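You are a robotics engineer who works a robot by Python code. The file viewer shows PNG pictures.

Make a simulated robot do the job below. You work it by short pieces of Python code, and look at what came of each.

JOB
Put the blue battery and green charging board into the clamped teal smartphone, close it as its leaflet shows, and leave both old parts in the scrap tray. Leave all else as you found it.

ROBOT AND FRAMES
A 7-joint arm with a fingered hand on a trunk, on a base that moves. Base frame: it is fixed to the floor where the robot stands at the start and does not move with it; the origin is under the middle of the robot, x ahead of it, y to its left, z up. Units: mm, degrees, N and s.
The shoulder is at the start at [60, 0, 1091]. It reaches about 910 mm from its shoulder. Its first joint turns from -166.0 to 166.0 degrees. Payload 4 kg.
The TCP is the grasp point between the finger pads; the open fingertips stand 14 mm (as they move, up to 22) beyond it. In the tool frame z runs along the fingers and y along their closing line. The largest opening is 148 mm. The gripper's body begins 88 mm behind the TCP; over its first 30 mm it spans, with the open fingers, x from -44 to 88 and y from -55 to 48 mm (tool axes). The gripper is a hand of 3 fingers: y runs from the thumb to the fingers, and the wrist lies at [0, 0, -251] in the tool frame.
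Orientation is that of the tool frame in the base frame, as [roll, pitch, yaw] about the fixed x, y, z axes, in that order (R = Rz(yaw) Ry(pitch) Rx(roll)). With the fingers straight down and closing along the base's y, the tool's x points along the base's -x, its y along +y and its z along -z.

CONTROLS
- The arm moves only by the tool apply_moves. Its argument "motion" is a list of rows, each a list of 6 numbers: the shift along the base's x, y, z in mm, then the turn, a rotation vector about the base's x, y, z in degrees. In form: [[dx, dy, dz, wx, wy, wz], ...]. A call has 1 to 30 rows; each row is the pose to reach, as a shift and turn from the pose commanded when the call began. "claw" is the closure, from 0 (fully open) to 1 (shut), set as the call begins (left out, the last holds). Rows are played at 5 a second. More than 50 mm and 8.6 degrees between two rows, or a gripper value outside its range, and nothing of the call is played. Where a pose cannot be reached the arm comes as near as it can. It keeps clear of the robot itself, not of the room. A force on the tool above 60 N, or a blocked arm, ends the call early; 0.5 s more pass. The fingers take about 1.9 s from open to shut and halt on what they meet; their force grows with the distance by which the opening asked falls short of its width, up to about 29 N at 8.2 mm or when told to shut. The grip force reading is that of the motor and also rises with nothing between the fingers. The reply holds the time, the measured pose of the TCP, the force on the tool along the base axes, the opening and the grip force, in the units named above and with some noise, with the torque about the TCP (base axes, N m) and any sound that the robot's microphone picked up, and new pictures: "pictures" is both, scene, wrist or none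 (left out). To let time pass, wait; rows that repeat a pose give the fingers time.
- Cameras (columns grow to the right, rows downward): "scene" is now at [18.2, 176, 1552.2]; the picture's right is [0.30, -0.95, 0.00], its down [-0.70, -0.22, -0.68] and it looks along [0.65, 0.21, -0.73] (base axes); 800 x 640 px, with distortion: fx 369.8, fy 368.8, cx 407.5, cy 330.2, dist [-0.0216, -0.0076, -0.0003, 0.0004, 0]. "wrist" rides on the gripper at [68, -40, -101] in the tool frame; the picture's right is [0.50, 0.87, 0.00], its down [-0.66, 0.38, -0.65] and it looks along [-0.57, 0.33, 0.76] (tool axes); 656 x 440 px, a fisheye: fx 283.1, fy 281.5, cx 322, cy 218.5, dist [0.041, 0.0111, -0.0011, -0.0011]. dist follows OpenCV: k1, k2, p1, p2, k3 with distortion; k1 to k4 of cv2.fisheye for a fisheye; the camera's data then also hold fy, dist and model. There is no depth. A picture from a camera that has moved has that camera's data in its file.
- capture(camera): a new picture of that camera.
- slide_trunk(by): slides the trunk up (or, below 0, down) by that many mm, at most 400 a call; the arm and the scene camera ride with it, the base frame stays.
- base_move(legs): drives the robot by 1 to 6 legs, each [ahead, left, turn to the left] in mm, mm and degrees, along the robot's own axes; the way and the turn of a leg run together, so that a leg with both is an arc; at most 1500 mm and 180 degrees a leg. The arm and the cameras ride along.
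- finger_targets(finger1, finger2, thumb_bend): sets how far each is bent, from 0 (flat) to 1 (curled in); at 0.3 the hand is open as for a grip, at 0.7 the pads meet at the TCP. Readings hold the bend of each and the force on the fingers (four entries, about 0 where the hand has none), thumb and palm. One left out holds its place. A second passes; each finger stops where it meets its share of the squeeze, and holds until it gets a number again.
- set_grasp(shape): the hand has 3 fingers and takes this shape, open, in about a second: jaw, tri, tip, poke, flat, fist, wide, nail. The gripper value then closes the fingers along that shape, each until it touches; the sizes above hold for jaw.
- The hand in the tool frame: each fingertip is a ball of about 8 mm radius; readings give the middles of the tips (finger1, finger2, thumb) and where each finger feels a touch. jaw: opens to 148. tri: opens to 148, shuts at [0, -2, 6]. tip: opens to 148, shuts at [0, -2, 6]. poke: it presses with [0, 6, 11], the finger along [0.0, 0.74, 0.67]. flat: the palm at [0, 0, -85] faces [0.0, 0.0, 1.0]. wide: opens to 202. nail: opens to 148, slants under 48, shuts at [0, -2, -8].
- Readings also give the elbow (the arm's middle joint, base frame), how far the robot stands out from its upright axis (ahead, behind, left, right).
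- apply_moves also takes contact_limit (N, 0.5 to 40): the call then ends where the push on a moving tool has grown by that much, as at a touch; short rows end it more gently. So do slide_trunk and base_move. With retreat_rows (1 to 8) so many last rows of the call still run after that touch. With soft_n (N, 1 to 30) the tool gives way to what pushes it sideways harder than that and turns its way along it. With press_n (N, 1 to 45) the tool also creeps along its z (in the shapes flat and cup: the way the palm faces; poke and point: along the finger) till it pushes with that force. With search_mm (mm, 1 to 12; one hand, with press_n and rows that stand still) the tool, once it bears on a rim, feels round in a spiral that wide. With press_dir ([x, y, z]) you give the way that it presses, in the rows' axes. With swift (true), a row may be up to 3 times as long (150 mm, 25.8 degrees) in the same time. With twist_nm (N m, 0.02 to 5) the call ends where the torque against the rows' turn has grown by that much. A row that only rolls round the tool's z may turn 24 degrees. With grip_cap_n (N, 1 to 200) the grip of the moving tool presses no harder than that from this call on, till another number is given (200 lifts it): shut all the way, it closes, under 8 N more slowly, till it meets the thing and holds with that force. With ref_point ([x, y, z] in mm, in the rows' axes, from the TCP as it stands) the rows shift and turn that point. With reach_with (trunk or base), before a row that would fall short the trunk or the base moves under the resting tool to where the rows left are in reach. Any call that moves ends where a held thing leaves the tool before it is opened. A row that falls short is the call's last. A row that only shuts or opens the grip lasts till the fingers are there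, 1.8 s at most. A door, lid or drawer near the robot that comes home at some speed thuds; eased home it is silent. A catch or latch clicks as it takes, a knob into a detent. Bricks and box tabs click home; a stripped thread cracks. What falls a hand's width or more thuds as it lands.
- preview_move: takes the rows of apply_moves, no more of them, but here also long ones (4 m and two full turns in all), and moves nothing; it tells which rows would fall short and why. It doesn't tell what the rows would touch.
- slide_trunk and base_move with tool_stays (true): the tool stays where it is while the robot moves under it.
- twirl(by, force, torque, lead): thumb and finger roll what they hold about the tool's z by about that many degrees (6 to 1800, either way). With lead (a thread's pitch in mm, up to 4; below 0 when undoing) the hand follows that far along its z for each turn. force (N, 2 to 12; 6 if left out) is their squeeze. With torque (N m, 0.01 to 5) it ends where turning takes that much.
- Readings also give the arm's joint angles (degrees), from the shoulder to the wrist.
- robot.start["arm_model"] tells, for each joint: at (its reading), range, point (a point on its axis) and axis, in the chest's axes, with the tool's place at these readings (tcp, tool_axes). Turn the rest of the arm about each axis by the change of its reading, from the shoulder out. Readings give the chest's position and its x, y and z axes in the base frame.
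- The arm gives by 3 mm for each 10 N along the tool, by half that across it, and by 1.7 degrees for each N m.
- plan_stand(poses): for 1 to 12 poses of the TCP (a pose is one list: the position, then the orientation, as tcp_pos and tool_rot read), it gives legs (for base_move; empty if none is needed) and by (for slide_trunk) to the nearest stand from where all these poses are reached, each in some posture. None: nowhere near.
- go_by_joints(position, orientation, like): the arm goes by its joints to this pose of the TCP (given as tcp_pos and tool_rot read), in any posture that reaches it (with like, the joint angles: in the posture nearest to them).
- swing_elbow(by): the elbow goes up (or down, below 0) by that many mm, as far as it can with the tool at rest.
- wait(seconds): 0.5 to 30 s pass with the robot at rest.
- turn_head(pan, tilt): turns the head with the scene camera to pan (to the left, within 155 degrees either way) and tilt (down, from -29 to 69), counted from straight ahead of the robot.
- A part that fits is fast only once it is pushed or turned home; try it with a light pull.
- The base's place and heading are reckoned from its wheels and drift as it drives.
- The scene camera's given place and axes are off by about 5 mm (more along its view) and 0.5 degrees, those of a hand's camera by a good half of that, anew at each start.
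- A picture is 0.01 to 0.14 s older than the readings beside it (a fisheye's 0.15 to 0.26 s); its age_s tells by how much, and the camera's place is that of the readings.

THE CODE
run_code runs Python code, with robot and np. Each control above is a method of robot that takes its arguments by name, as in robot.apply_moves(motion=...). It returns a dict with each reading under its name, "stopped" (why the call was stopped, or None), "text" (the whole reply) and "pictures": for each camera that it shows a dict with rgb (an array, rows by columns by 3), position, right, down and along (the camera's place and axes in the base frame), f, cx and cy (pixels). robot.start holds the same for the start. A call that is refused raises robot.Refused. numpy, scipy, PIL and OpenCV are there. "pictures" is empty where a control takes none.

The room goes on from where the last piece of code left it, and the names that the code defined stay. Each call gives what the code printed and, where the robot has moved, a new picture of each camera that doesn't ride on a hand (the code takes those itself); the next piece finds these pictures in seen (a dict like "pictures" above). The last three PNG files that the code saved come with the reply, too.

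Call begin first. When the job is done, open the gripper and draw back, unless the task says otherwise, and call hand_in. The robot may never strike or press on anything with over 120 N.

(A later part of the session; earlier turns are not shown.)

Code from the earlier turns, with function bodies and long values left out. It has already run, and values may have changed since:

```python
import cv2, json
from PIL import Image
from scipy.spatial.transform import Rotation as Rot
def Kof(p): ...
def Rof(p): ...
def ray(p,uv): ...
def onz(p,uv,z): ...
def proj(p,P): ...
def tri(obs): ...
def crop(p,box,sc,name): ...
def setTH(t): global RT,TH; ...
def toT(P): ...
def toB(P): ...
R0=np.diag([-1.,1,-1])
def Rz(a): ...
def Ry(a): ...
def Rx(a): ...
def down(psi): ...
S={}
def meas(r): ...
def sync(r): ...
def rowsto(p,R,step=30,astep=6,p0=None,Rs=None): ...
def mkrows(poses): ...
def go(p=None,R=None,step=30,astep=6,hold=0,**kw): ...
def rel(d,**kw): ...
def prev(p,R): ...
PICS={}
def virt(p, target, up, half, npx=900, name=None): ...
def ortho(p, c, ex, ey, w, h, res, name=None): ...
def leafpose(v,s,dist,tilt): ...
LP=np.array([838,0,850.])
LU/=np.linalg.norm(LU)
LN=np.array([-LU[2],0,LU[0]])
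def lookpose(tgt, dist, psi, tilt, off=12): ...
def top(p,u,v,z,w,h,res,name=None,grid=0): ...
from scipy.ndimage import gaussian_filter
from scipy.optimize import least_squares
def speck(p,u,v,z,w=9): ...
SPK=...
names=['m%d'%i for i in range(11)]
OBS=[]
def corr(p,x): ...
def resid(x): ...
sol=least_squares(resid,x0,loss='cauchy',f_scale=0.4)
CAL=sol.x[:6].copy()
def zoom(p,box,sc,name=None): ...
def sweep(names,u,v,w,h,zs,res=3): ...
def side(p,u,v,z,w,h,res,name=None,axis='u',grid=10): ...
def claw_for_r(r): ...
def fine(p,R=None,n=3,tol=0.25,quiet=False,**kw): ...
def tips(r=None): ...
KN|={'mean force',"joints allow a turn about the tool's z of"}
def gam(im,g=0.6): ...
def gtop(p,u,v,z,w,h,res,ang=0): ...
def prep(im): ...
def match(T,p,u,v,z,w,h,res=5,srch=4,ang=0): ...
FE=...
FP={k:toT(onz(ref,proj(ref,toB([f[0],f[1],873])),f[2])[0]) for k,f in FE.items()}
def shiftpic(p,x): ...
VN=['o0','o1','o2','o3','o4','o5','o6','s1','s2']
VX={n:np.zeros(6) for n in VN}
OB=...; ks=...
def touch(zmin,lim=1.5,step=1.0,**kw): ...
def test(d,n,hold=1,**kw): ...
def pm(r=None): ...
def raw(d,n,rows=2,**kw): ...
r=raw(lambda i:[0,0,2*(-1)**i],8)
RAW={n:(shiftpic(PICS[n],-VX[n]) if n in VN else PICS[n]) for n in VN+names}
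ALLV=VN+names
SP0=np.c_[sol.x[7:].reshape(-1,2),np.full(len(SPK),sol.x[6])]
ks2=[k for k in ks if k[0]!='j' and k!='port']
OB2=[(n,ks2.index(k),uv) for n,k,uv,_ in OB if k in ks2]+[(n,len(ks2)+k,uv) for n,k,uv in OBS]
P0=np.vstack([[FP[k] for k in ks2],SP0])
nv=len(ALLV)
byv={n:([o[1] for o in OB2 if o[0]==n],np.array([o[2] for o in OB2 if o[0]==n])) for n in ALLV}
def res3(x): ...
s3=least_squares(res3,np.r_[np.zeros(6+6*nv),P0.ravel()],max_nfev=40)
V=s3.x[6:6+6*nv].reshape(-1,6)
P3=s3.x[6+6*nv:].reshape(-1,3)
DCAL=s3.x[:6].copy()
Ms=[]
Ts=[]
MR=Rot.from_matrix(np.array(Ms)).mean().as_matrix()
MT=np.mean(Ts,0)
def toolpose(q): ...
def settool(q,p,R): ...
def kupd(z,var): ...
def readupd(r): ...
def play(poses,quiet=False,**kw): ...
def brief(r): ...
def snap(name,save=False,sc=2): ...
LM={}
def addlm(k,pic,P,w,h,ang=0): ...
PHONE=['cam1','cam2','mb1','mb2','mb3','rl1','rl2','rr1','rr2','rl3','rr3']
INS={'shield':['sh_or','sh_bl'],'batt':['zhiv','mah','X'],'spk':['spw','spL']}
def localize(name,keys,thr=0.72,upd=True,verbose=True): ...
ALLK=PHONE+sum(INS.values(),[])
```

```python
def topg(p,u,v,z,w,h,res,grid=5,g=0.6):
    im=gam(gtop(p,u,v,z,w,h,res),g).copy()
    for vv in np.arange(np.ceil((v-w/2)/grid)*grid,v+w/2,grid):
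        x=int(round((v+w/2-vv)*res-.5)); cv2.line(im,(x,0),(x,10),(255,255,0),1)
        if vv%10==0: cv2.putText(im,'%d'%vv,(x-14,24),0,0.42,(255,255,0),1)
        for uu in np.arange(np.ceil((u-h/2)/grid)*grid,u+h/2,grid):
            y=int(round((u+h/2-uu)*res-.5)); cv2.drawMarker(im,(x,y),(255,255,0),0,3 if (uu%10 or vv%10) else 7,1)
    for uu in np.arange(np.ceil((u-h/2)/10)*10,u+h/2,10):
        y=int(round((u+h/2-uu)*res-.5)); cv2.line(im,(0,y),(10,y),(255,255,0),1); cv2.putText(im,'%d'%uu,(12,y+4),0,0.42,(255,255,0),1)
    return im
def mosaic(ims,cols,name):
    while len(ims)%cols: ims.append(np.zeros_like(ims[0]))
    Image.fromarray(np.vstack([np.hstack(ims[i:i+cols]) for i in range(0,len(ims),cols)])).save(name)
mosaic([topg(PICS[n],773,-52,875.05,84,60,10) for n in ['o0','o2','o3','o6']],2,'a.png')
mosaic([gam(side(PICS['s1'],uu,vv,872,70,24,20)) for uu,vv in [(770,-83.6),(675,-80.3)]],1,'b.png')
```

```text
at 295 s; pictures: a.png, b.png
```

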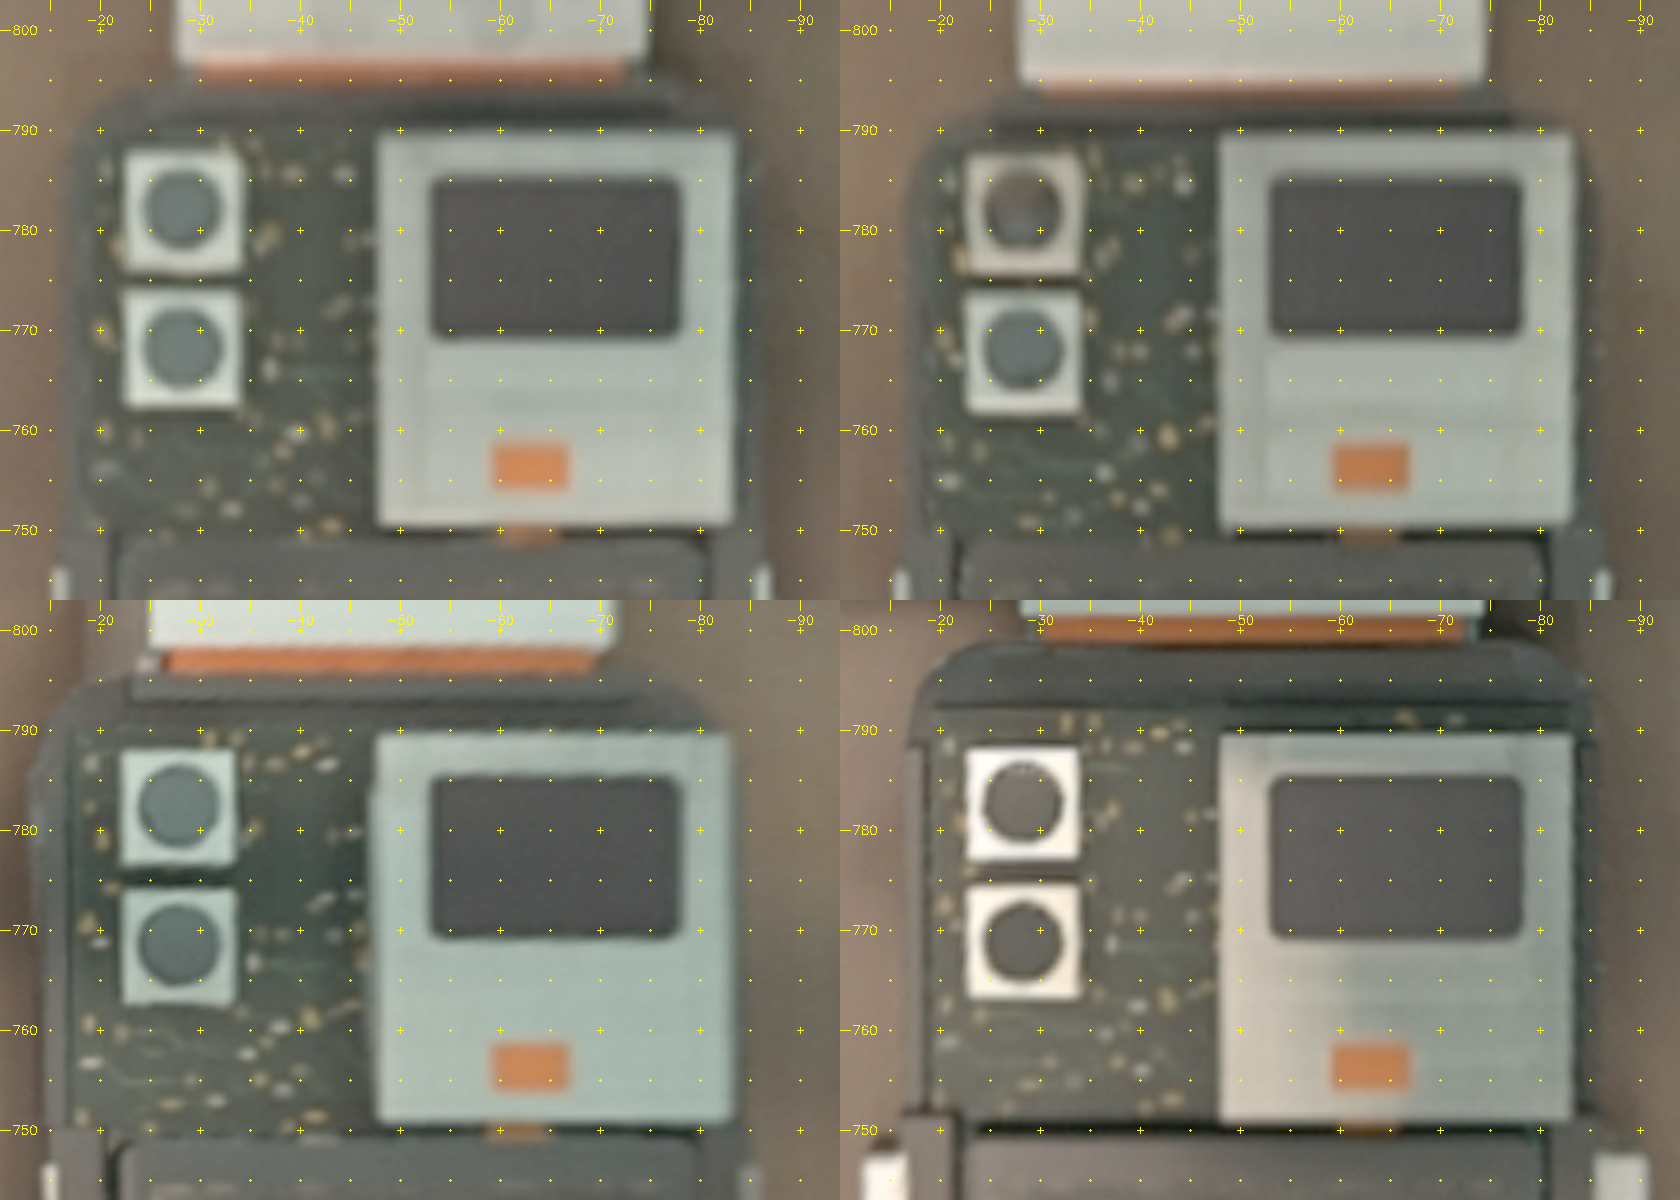

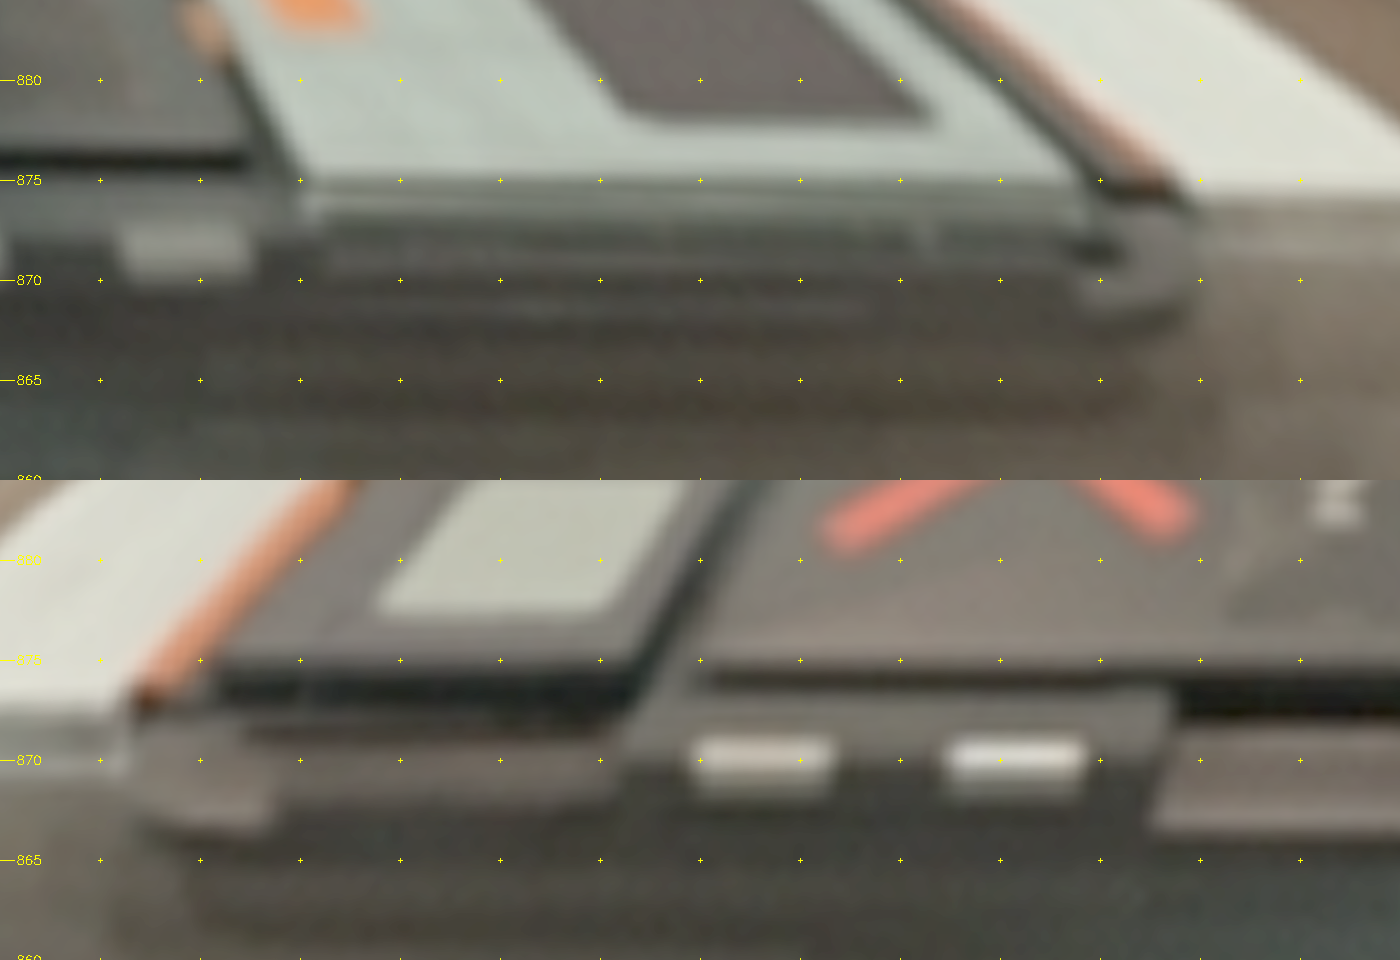

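```python
def toolview(p,c,ex,ey,w,h,res,grid=10):
    q=settool(p,np.zeros(3),np.eye(3))
    im=ortho(q,c,ex,ey,w,h,res).copy()
    cx=np.dot(c,ex); cy=np.dot(c,ey)
    for a in np.arange(np.ceil((cx-w/2)/grid)*grid,cx+w/2,grid):
        x=int((a-cx+w/2)*res); cv2.putText(im,'%d'%a,(x-10,14),0,0.42,(255,255,0),1)
        for b in np.arange(np.ceil((cy-h/2)/grid)*grid,cy+h/2,grid):
            y=int((cy+h/2-b)*res); cv2.drawMarker(im,(x,y),(255,255,0),0,5,1); cv2.putText(im,'%d'%b,(2,y+4),0,0.42,(255,255,0),1)
    return im
mosaic([toolview(PICS[n],[0,-45,-30],[0,-1,0],[0,0,-1],100,100,6) for n in ['h_jaw_45','h_jaw_80','h_nail_80','t_nail']],2,'a.png')
# leaflet plane from FROM ABOVE text
def lsweep(names,c,w,h,ds):
    sc=[]
    for d in ds:
        G=[]
        for n in names:
            g=ortho(PICS[n],np.array(c)+LN*d,[0,-1,0],LU,w,h,2).astype(float).mean(2); g=gaussian_filter(g,1.5)-gaussian_filter(g,8); g-=g.mean(); G.append(g.ravel()/np.linalg.norm(g))
        G=np.array(G); C=G@G.T; sc.append((C.sum()-len(G))/(len(G)**2-len(G)))
    i=int(np.argmax(sc)); return ds[i],round(sc[i],2)
print(lsweep(['l0','g0','h_jaw_45'],LP+LU*100+[0,-165,0],70,24,np.arange(-15,15,.5)))
print(lsweep(['g0','h_jaw_45'],LP+LU*55+[0,-30,0],50,50,np.arange(-15,15,.5)))
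```

```text
(np.float64(-15.0), np.float64(0.08))
(np.float64(-15.0), np.float64(0.63))
at 295 s; pictures: a.png
```

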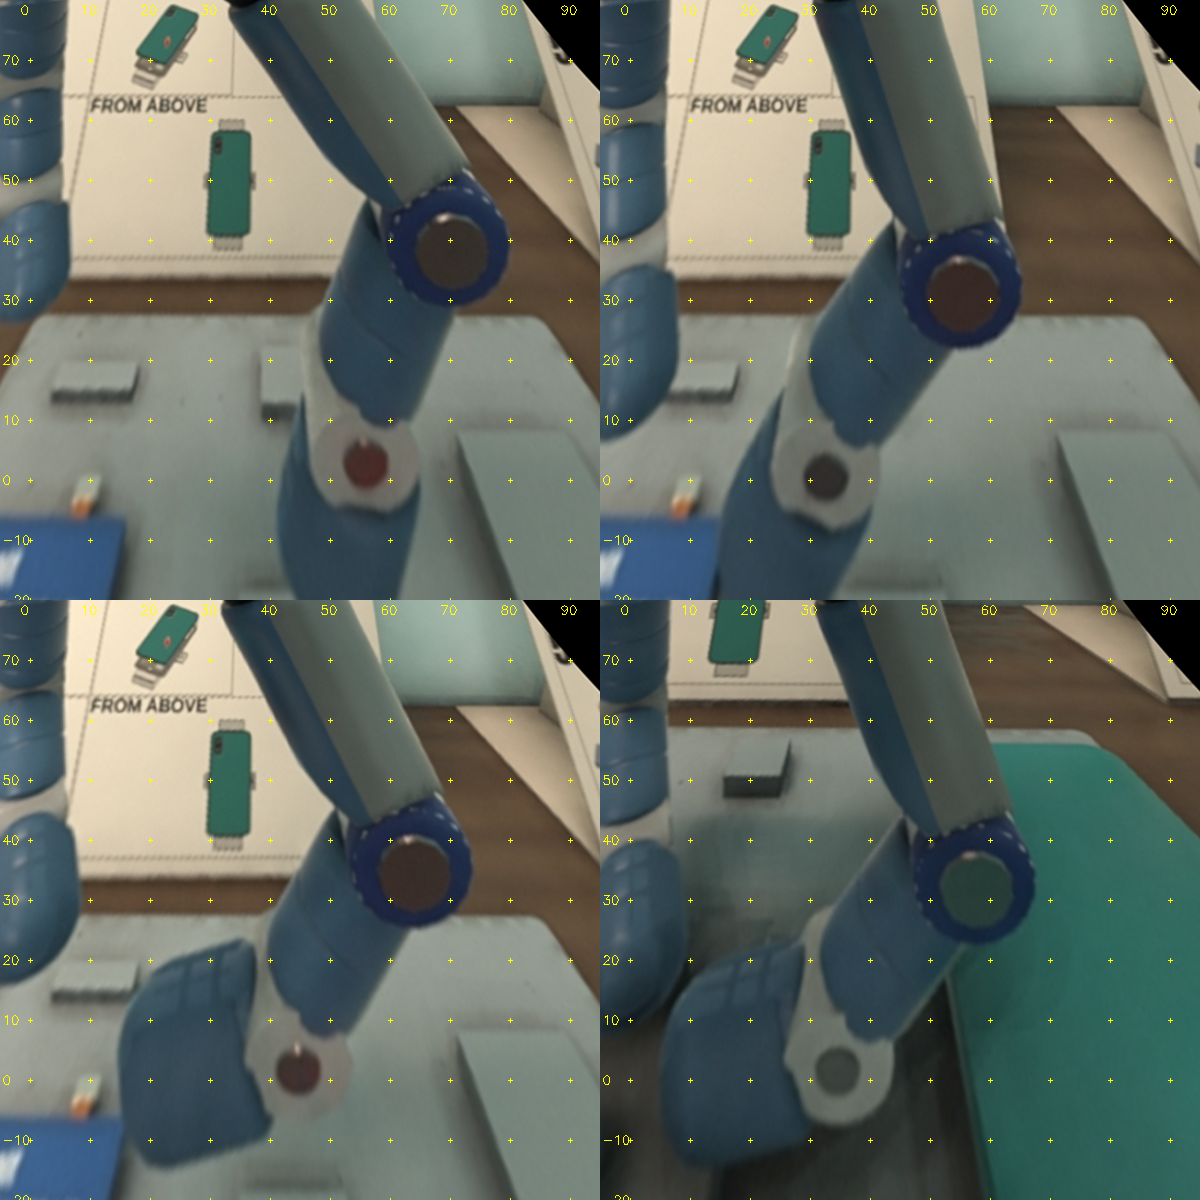

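```python
d1=lsweep(['l0','g0','h_jaw_45'],LP+LU*110+[0,-165,0],70,30,np.arange(-45,5,1.)); d2=lsweep(['g0','h_jaw_45'],LP+LU*62+[0,-30,0],50,50,np.arange(-45,5,1.))
print(d1,d2)
_loc=localize
def localize(name,keys,thr=0.72,upd=True,verbose=True):
    p=PICS[name]; q=_loc(name,keys,thr,upd,verbose)
    if upd and q is not p:
        tR=toolpose(q)[1]; w=Rot.from_matrix(tR@S['R'].T).as_rotvec(); S['R']=Rot.from_rotvec(0.7*w).as_matrix()@S['R']
    return q
go([745,-65,915],down(-90),quiet=True)
robot.set_grasp(shape='nail'); r=go(claw=0.68,hold=5); print(r['fingertips'])
go([760,-65.5,905],down(-180),quiet=True)
print(prev([772.5,-65.5,890],down(-270)))
r=go([772.5,-65.5,890],down(-270)); print(r['joint angles'],r['elbow'])
snap('x',True); localize('x',ALLK);
```

```text
(np.float64(-23.0), np.float64(0.7)) (np.float64(-20.0), np.float64(0.95))
est [745.  -64.9 915. ] read [745.  -63.  914.4] rpy [  0.3  -0.2 -90.1] F [ 0.1  0.1 -0.1] gap 47.8 grip 0.1 ff [0.0, 0.0, 0.0] | stop: -
[[27.3, 16.1, -8.3], [-26.9, 16.0, -7.9], [-0.7, -30.4, -8.6]]
every row is in reach
fingertips at the last pose, as now bent (base frame): [[735.0, 201.0, 898.0], [715.0, 251.0, 898.0], [769.0, 244.0, 898.0]]
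est [772.9 -65.7 889.2] read [773.1 -65.9 888.7] rpy [ 0.2  0.1 89.8] F [ 0.3 -0.  -0.7] gap 47.8 grip 0.0 ff [0.0, 0.0, 0.0] | stop: -
[-40.9, 50.9, -52.1, 93.7, 45.5, 59.1, 155.4] [447.3, 220.9, 1283.0]
loc x 14 rms 0.23 dx [-0.4   0.02 -0.47 -0.01  0.03 -0.01] tool [771.33 -66.09 889.2 ] [ 0.33  0.01 89.91] est [772.88 -65.74 889.21]
at 307 s; pictures: scene, x.png
```

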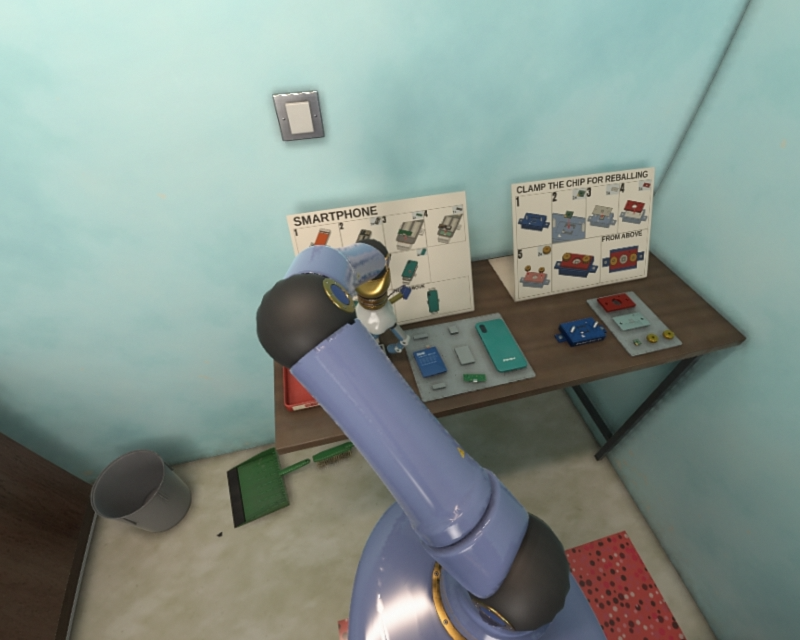

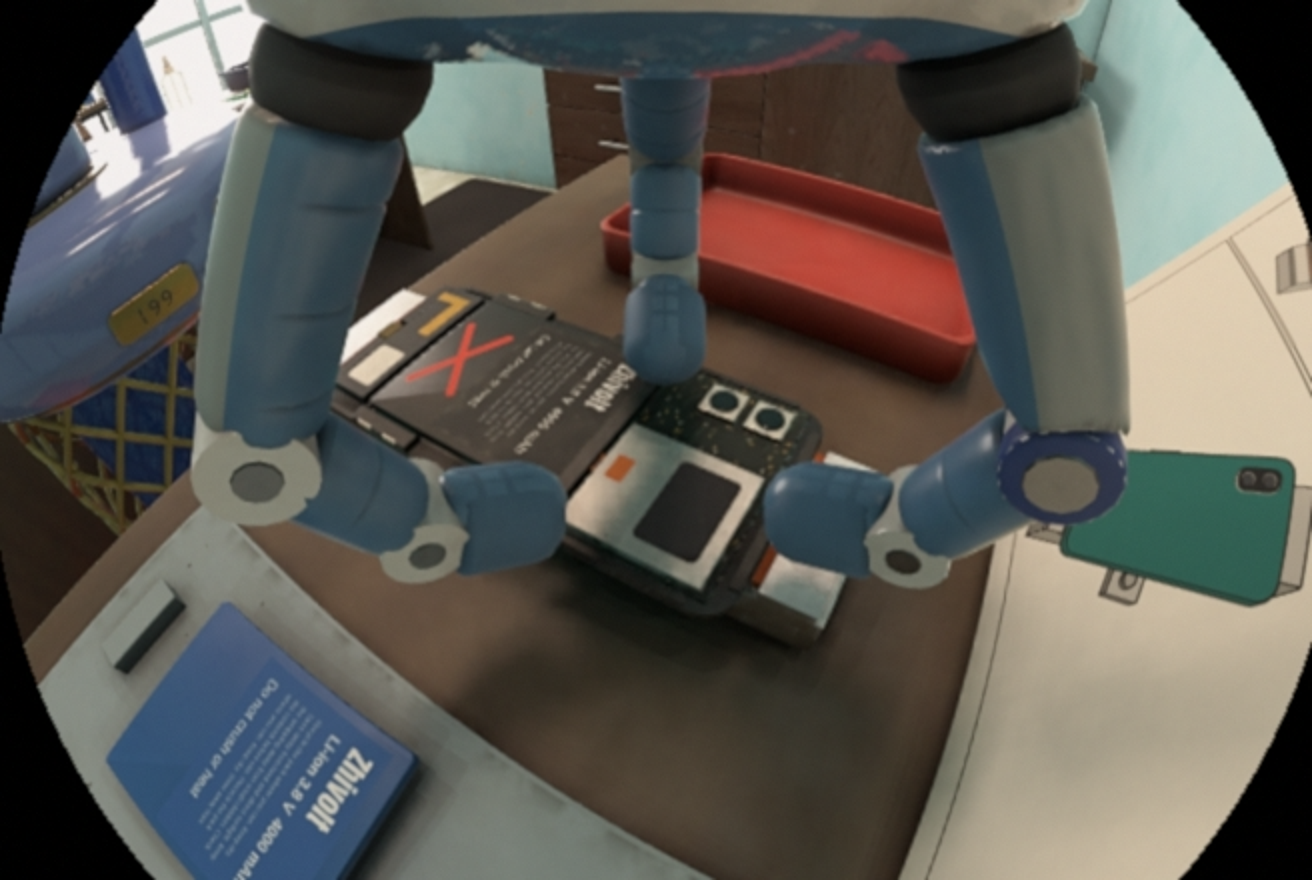

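```python
LP=np.array([858,0,850.])
def ff(r): return np.array([r['finger forces'][i] for i in (0,1,4)])
def touches(r):
    t=r.get('touch'); 
    if t is None: return None
    return [None if not isinstance(x,(list,tuple)) else (S['p']+S['R']@np.array(x)).round(1).tolist() for x in t]
def creep(d,n,thr=0.5,show=True):
    f0=None
    for i in range(n):
        r=rel(d,hold=2,quiet=True)
        if show: print(S['p'].round(2),ff(r),toT(r.get('mean force',r['contact_force'])).round(1),touches(r))
        if ff(r).max()>thr or r['stopped']: break
    return r
go([772.8,-65.5,877],down(-270),step=4,quiet=True); snap('x'); localize('x',ALLK)
go([772.8,-65.5,875],down(-270),step=4,quiet=True)
r=creep([0,0,-0.5],10)
snap('x',True); localize('x',ALLK);
```

```text
loc x 13 rms 0.27 dx [ 0.   -0.49 -1.24 -0.04  0.05  0.08] tool [772.4  -65.64 877.05] [ 0.26  0.11 89.95] est [772.83 -65.58 876.88]
[772.9  -65.4  874.61] [0.  0.1 0.1] [-0.3 -0.1 -0.1] None
[772.98 -65.36 874.11] [0.1 0.  0. ] [-0.4  0.4 -0.8] None
[772.98 -65.36 873.61] [0.1 0.  0. ] [-0.3  0.1  0.2] None
[773.04 -65.47 873.09] [0. 0. 0.] [-0.  -0.  -0.4] None
[773.04 -65.47 872.59] [0.1 0.1 0. ] [-0.2  0.1  0.3] None
[773.08 -65.56 872.11] [0.1 1.2 0.1] [-0.4 -0.1  0.5] [None, [762.7, -41.9, 872.6], None]
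loc x 12 rms 0.23 dx [ 0.27 -0.62 -1.1  -0.11 -0.05  0.07] tool [772.38 -65.28 872.43] [ 0.37  0.07 89.99] est [773.08 -65.56 872.11]
at 315 s; pictures: scene, x.png
```

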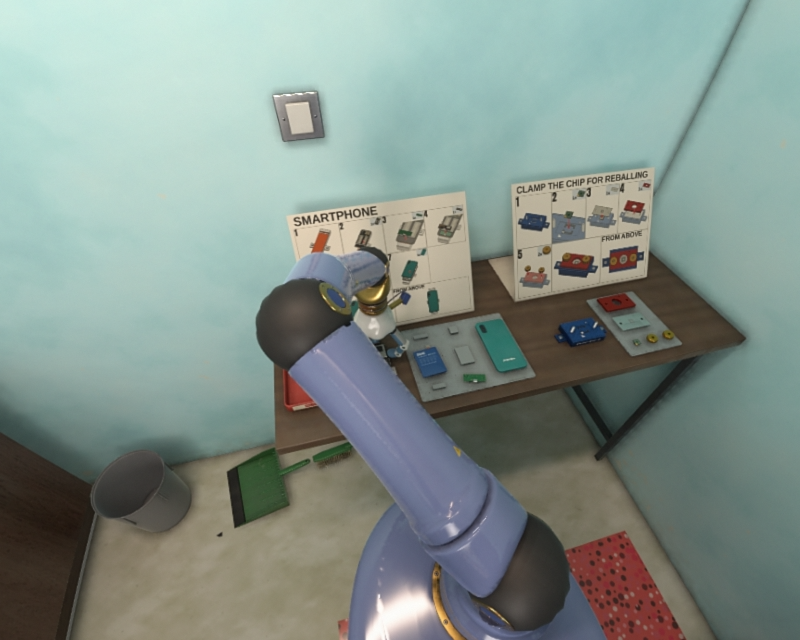

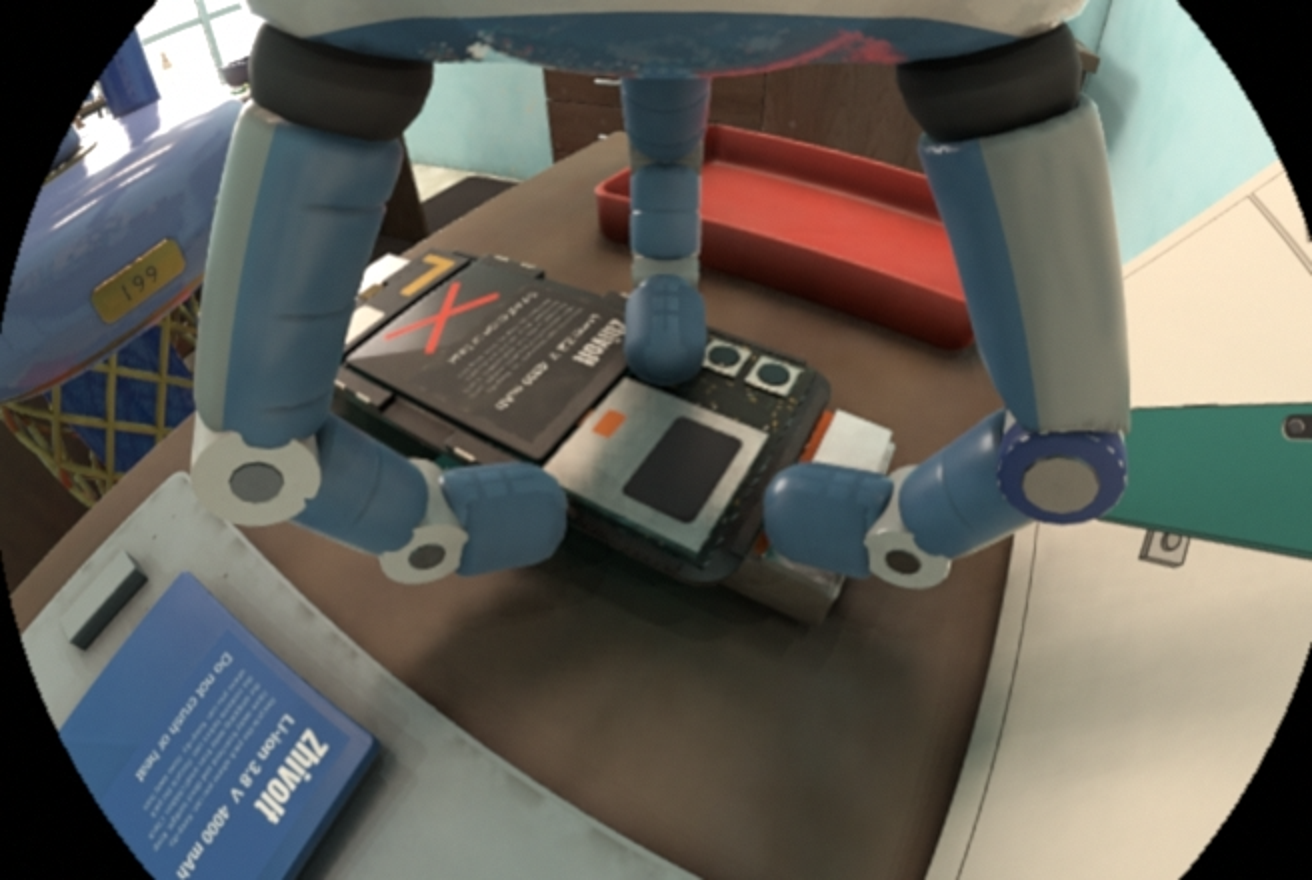

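```python
r=rel([0,0,0.5],hold=2)
def state(r=None):
    r=S['r'] if r is None else r
    print(' tips',(S['p']+np.array(r['fingertips'])@S['R'].T).round(1).tolist(),'\n touch',touches(r),'tool tips',r['fingertips'])
KN|={'touch'}
r=go(claw=0.86,grip_cap_n=5,hold=8); state()
snap('x',True); localize('x',ALLK); state()
```

```text
est [772.9 -65.5 872.7] read [773.7 -67.  873.3] rpy [ 0.3  0.  89.9] F [ 0.3 -0.4  0.2] gap 48.4 grip 0.1 ff [0.0, 0.1, 0.0] | stop: -
est [772.9 -65.5 872.8] read [772.9 -65.5 874.4] rpy [ 0.4 -0.1 89.9] F [-2.2  0.2  1.6] gap 32.7 grip 4.8 ff [7.0, 6.9, 1.8] | stop: -
 tips [[761.0, -88.2, 880.3], [761.0, -41.3, 880.1], [795.4, -65.4, 881.6]] 
 touch [[758.9, -82.7, 871.2], [758.3, -47.4, 872.0], [790.5, -67.5, 873.6]] tool tips [[22.7, 11.9, -7.4], [-24.2, 11.9, -7.3], [-0.1, -22.5, -8.9]]
loc x 11 rms 0.28 dx [-0.2  -0.68 -0.43 -0.04  0.13  0.07] tool [771.89 -65.29 873.62] [ 0.48  0.03 90.04] est [772.88 -65.52 872.78]
 tips [[760.8, -88.2, 880.5], [760.7, -41.3, 880.3], [795.2, -65.3, 881.7]] 
 touch [[758.0, -82.3, 871.7], [758.1, -47.7, 872.1], [789.3, -68.3, 874.0]] tool tips [[22.7, 11.9, -7.4], [-24.2, 11.9, -7.3], [-0.1, -22.5, -8.9]]
at 319 s; pictures: scene, x.png
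```

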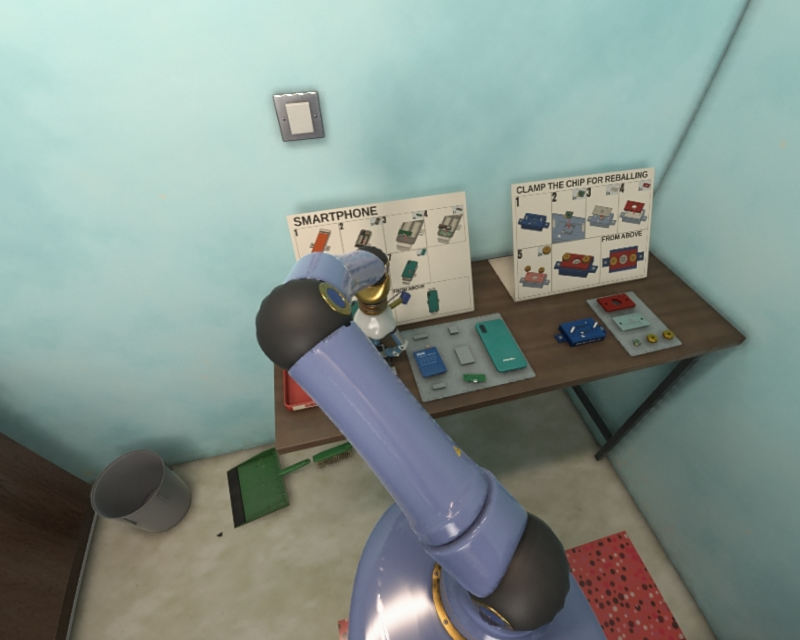

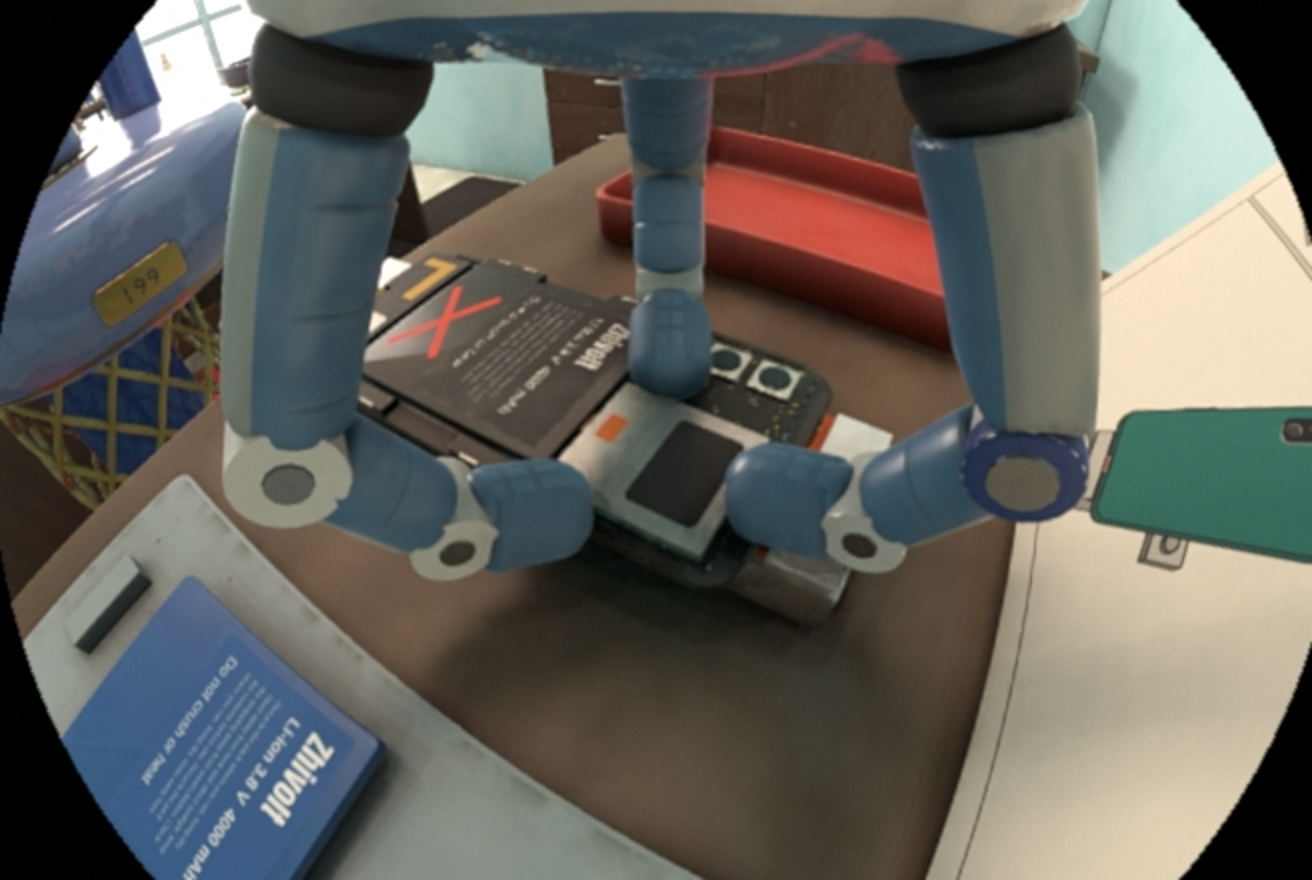

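```python
for i in range(8):
    r=rel([0,0,0.8],hold=2); state()
    if 'pop' in r['text'] or r['stopped']: break
snap('x',True); localize('x',PHONE+INS['batt']+INS['spk']);
```

```text
est [772.6 -65.5 873.8] read [772.9 -65.5 874.4] rpy [ 0.4  0.  89.9] F [-2.6  0.4  1.6] gap 32.7 grip 4.3 ff [7.6, 7.2, 1.5] | stop: -
 tips [[760.8, -88.2, 881.3], [759.5, -41.4, 881.0], [795.2, -65.3, 882.5]] 
 touch [[758.0, -81.8, 873.1], [758.5, -47.7, 871.9], [789.7, -67.9, 874.4]] tool tips [[22.7, 11.9, -7.4], [-24.1, 13.1, -7.2], [-0.1, -22.5, -8.9]]
est [772.6 -65.5 874.6] read [773.2 -65.4 874.6] rpy [ 0.3  0.  89.9] F [-2.3  0.8 -1.4] gap 32.6 grip 4.9 ff [6.0, 6.6, 1.0] | stop: -
 tips [[760.8, -88.2, 882.1], [759.6, -41.4, 881.9], [794.4, -64.6, 883.5]] 
 touch [[758.6, -82.7, 874.0], [757.2, -47.4, 874.1], [789.4, -68.8, 876.0]] tool tips [[22.7, 11.9, -7.4], [-24.1, 13.1, -7.2], [-0.8, -21.7, -9.1]]
est [772.6 -65.5 875.4] read [773.3 -65.4 874.7] rpy [ 0.3  0.  89.9] F [-2.5  0.6 -1.9] gap 32.6 grip 4.8 ff [6.1, 6.7, 1.0] | stop: -
 tips [[760.8, -88.2, 882.9], [759.6, -41.4, 882.7], [794.4, -64.6, 884.3]] 
 touch [[758.5, -82.5, 874.5], [758.4, -47.3, 874.8], [790.4, -68.8, 876.3]] tool tips [[22.7, 11.9, -7.4], [-24.1, 13.1, -7.2], [-0.8, -21.7, -9.1]]
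est [772.6 -65.5 874.3] read [773.6 -66.1 873.4] rpy [ 0.2 -0.1 89.9] F [-3.6 -0.2 -2.8] gap 32.0 grip 5.0 ff [6.2, 5.7, 0.1] | stop: stopped in row 3: the held thing left the tool; the commande
 tips [[761.2, -88.6, 881.5], [761.9, -41.7, 882.2], [793.4, -66.1, 883.6]] 
 touch [[759.2, -82.3, 873.1], [758.1, -47.5, 874.4], None] tool tips [[23.1, 11.5, -7.1], [-23.8, 10.8, -7.9], [0.6, -20.7, -9.5]]
loc x 9 rms 0.16 dx [ 1.17 -0.49 -0.7  -0.02  0.   -0.06] tool [771.97 -65.56 874.34] [ 0.26  0.08 89.92] est [772.65 -65.49 874.28]
at 323 s; pictures: scene, x.png
```

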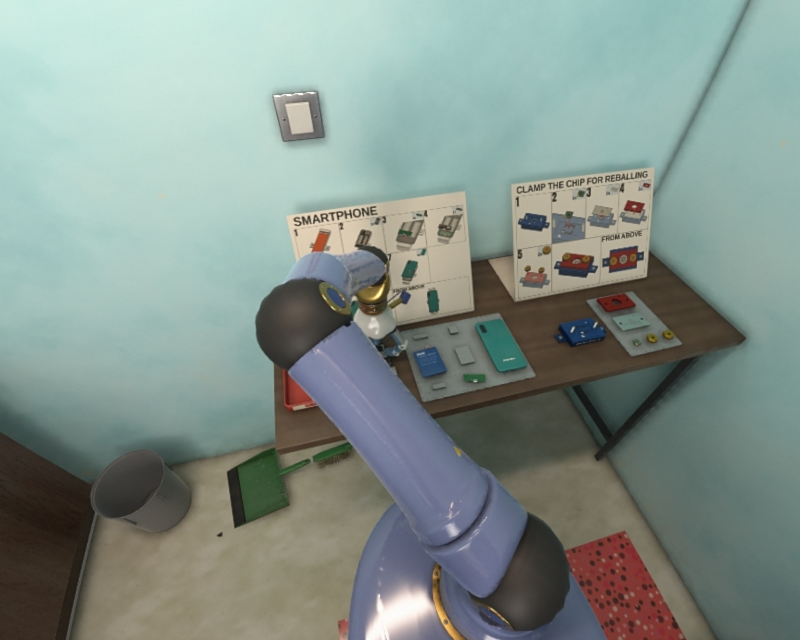

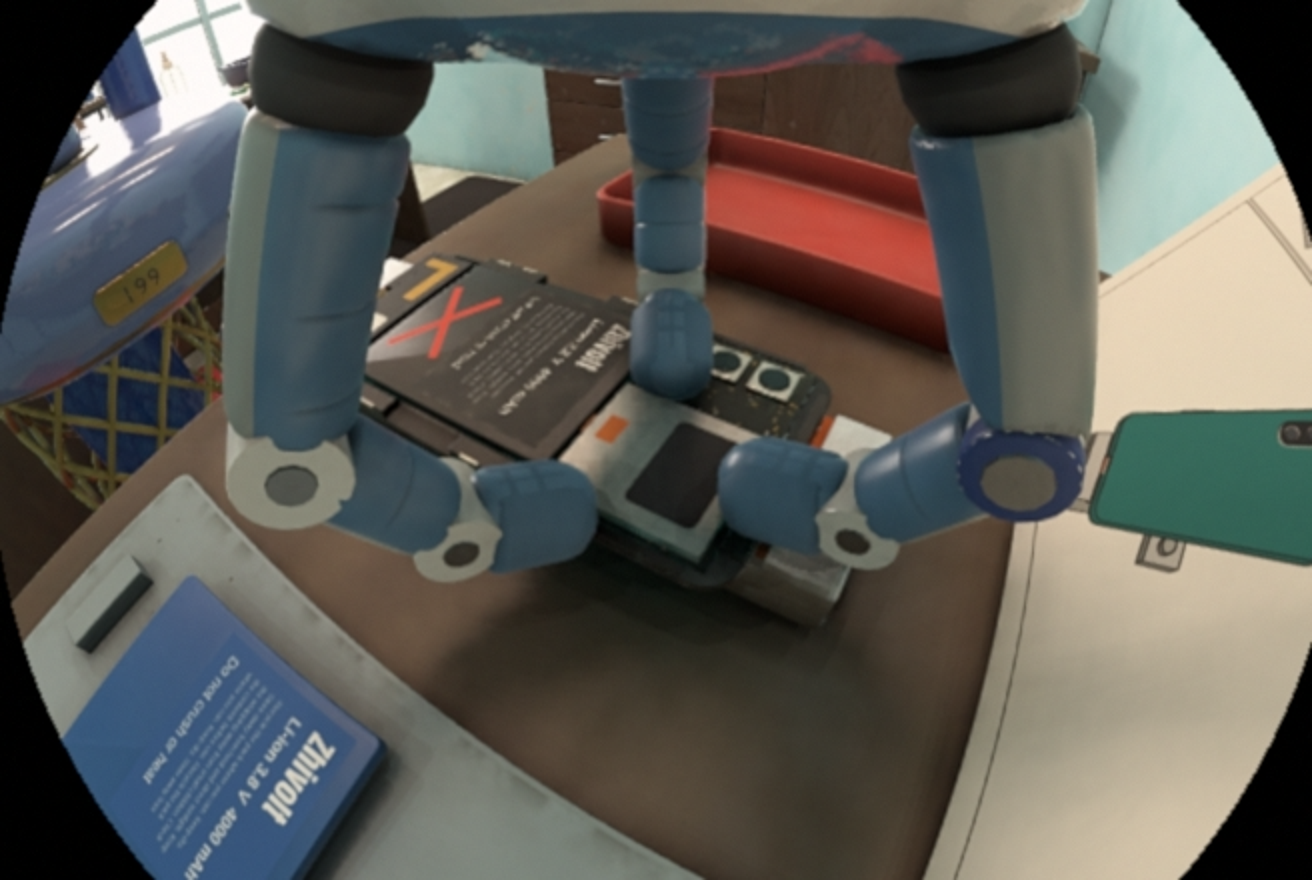

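```python
r=rel([0,0,-1.5],hold=1)
r=go(claw=0.68,hold=6)
go([771.5,-65.5,877],Ry(1.6)@down(-270),step=3,quiet=True); snap('x'); localize('x',ALLK)
go([771.5,-65.5,874],Ry(1.6)@down(-270),step=3,quiet=True)
r=creep([0,0,-0.4],10)
r=rel([0,0,0.3],hold=1)
r=go(claw=0.92,grip_cap_n=7,hold=10); state()
snap('x',True); localize('x',ALLK); state()
```

```text
est [772.5 -65.5 872.8] read [773.6 -66.2 873.2] rpy [ 0.3 -0.1 89.9] F [-3.8 -0.6  2.9] gap 31.9 grip 5.4 ff [6.6, 6.5, 0.0] | stop: -
est [772.5 -65.5 872.8] read [773.8 -66.2 872.9] rpy [ 0.3 -0.1 89.9] F [-0.4 -0.1  0.1] gap 48.7 grip 0.2 ff [0.0, 0.0, 0.0] | stop: -
loc x 13 rms 0.21 dx [-0.01 -0.3   0.73 -0.06  0.06  0.01] tool [771.11 -65.15 877.74] [ 1.28 -0.12 89.94] est [771.53 -65.49 876.94]
[771.56 -65.5  873.69] [0. 0. 0.] [-0.3  0.2  0.1] None
[771.61 -65.49 873.29] [0.  0.  0.1] [-0.1  0.1  0. ] None
[771.61 -65.49 872.89] [0.  0.1 0.1] [-0.2  0.2 -0. ] None
[771.61 -65.49 872.49] [0.  0.1 0. ] [ 0.3 -0.3 -0.2] None
[771.58 -65.47 872.1 ] [0.1 0.  0. ] [-0.4 -0.  -0.1] None
[771.58 -65.47 871.7 ] [0. 0. 0.] [ 0.3 -0.3 -0. ] None
[771.54 -65.44 871.3 ] [0.1 2.4 0. ] [-0.3  0.2  1.7] [None, [761.2, -39.0, 872.8], None]
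est [771.5 -65.4 871.6] read [770.9 -64.7 872.4] rpy [ 1.9  0.2 90. ] F [-0.2  0.2  2.1] gap 48.0 grip 0.0 ff [0.0, 1.8, 0.0] | stop: -
est [771.6 -65.4 871.6] read [774.3 -65.3 871.8] rpy [ 1.6  0.1 90. ] F [2.8 1.1 2.9] gap 37.9 grip 7.2 ff [6.0, 6.6, 7.5] | stop: -
 tips [[759.0, -89.5, 879.4], [759.9, -42.6, 880.0], [800.8, -66.0, 878.4]] 
 touch [[756.5, -83.3, 872.3], [758.2, -48.5, 872.1], [795.3, -66.2, 870.4]] tool tips [[24.1, 12.8, -7.5], [-22.8, 11.9, -8.1], [0.6, -29.0, -7.6]]
loc x 11 rms 0.25 dx [ 0.81 -0.56  0.01 -0.    0.07  0.07] tool [772.67 -64.61 872.77] [ 1.67  0.24 89.99] est [771.57 -65.39 871.58]
 tips [[759.3, -89.2, 879.9], [759.5, -42.7, 880.8], [801.1, -65.7, 878.7]] 
 touch [[756.6, -82.1, 873.2], [757.9, -48.1, 872.5], [795.8, -66.6, 871.0]] tool tips [[24.1, 12.8, -7.5], [-22.4, 12.7, -8.6], [0.6, -29.0, -7.6]]
at 339 s; pictures: scene, x.png
```

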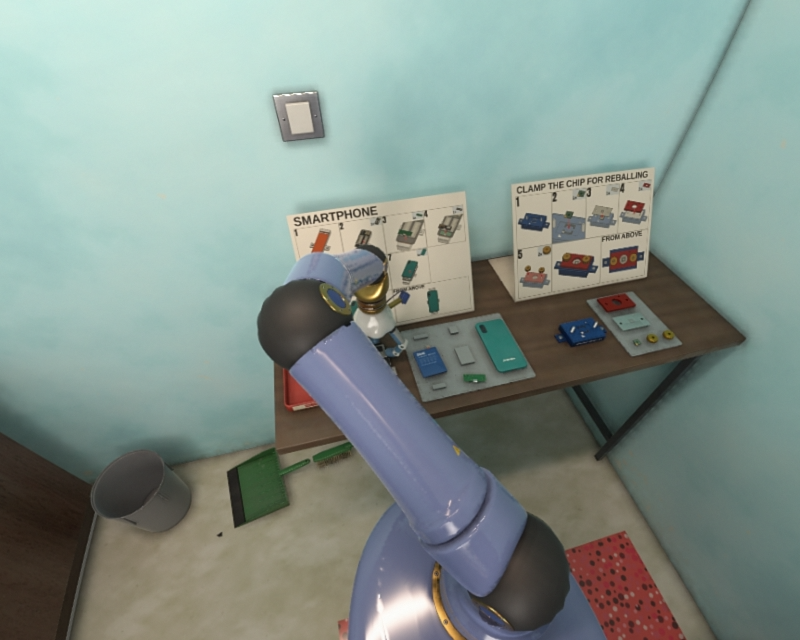

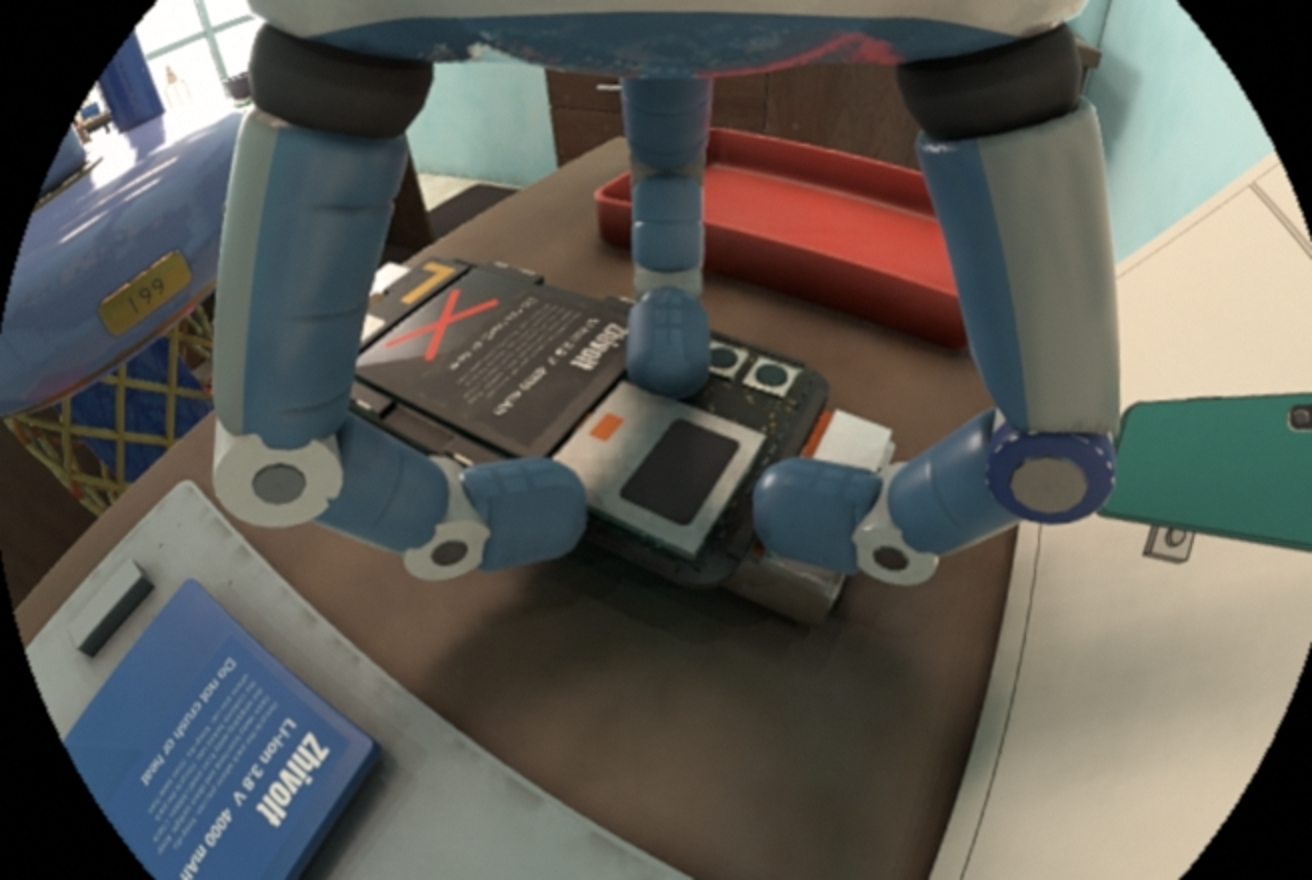

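```python
r=go(claw=0.68,hold=6)
r=rel([0,0,4],quiet=True)
r=go(claw=0.76,hold=4,quiet=True); r=go(claw=0.705,hold=5); state()
go([771.3,-65.6,875],Ry(1.0)@down(-270),step=3,quiet=True); snap('x'); localize('x',ALLK)
go([771.3,-65.6,873.6],Ry(1.0)@down(-270),step=3,quiet=True)
r=creep([0,0,-0.3],10)
r=creep([0,0,-0.3],1);r=creep([0,0,-0.3],1);r=creep([0,0,-0.3],1)
```

```text
est [771.9 -65.1 871.9] read [774.5 -65.2 871.6] rpy [ 1.9  0.2 89.9] F [ 0.4 -0.1  0.3] gap 48.5 grip 0.1 ff [0.0, 0.2, 0.0] | stop: -
est [772.  -65.2 875.9] read [772.5 -65.6 875.5] rpy [ 1.9  0.3 89.9] F [ 0.   0.  -0.2] gap 46.1 grip 0.0 ff [0.0, 0.0, 0.0] | stop: -
 tips [[757.0, -90.4, 884.4], [756.9, -39.6, 883.9], [802.0, -64.9, 883.1]] 
 touch None tool tips [[25.3, 15.2, -8.0], [-25.5, 15.3, -7.6], [-0.3, -29.8, -8.1]]
loc x 12 rms 0.25 dx [ 0.41 -0.11 -0.54 -0.01  0.04 -0.05] tool [771.47 -66.36 874.11] [ 1.24 -0.1  89.96] est [771.37 -65.65 874.93]
[771.3  -65.64 873.31] [0.1 0.  0. ] [-0.4 -0.4 -0. ] None
[771.37 -65.62 873.03] [0.1 0.  0. ] [-0.1  0.1 -0. ] None
[771.41 -65.58 872.7 ] [0.  0.1 1. ] [-0.3  0.1  0.8] [None, None, [795.5, -67.0, 873.5]]
[771.41 -65.58 872.4 ] [0.1 0.  1.3] [-0.9  0.2  1.1] [None, None, [794.8, -66.7, 872.4]]
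[771.41 -65.58 872.1 ] [0.1 0.  1.8] [-0.6 -0.3  1.5] [None, None, [796.5, -66.7, 871.3]]
[771.41 -65.58 871.8 ] [0.1 0.  1.7] [-0.5  0.2  1.9] [None, None, [796.5, -67.1, 870.7]]
at 352 s; pictures: scene
```

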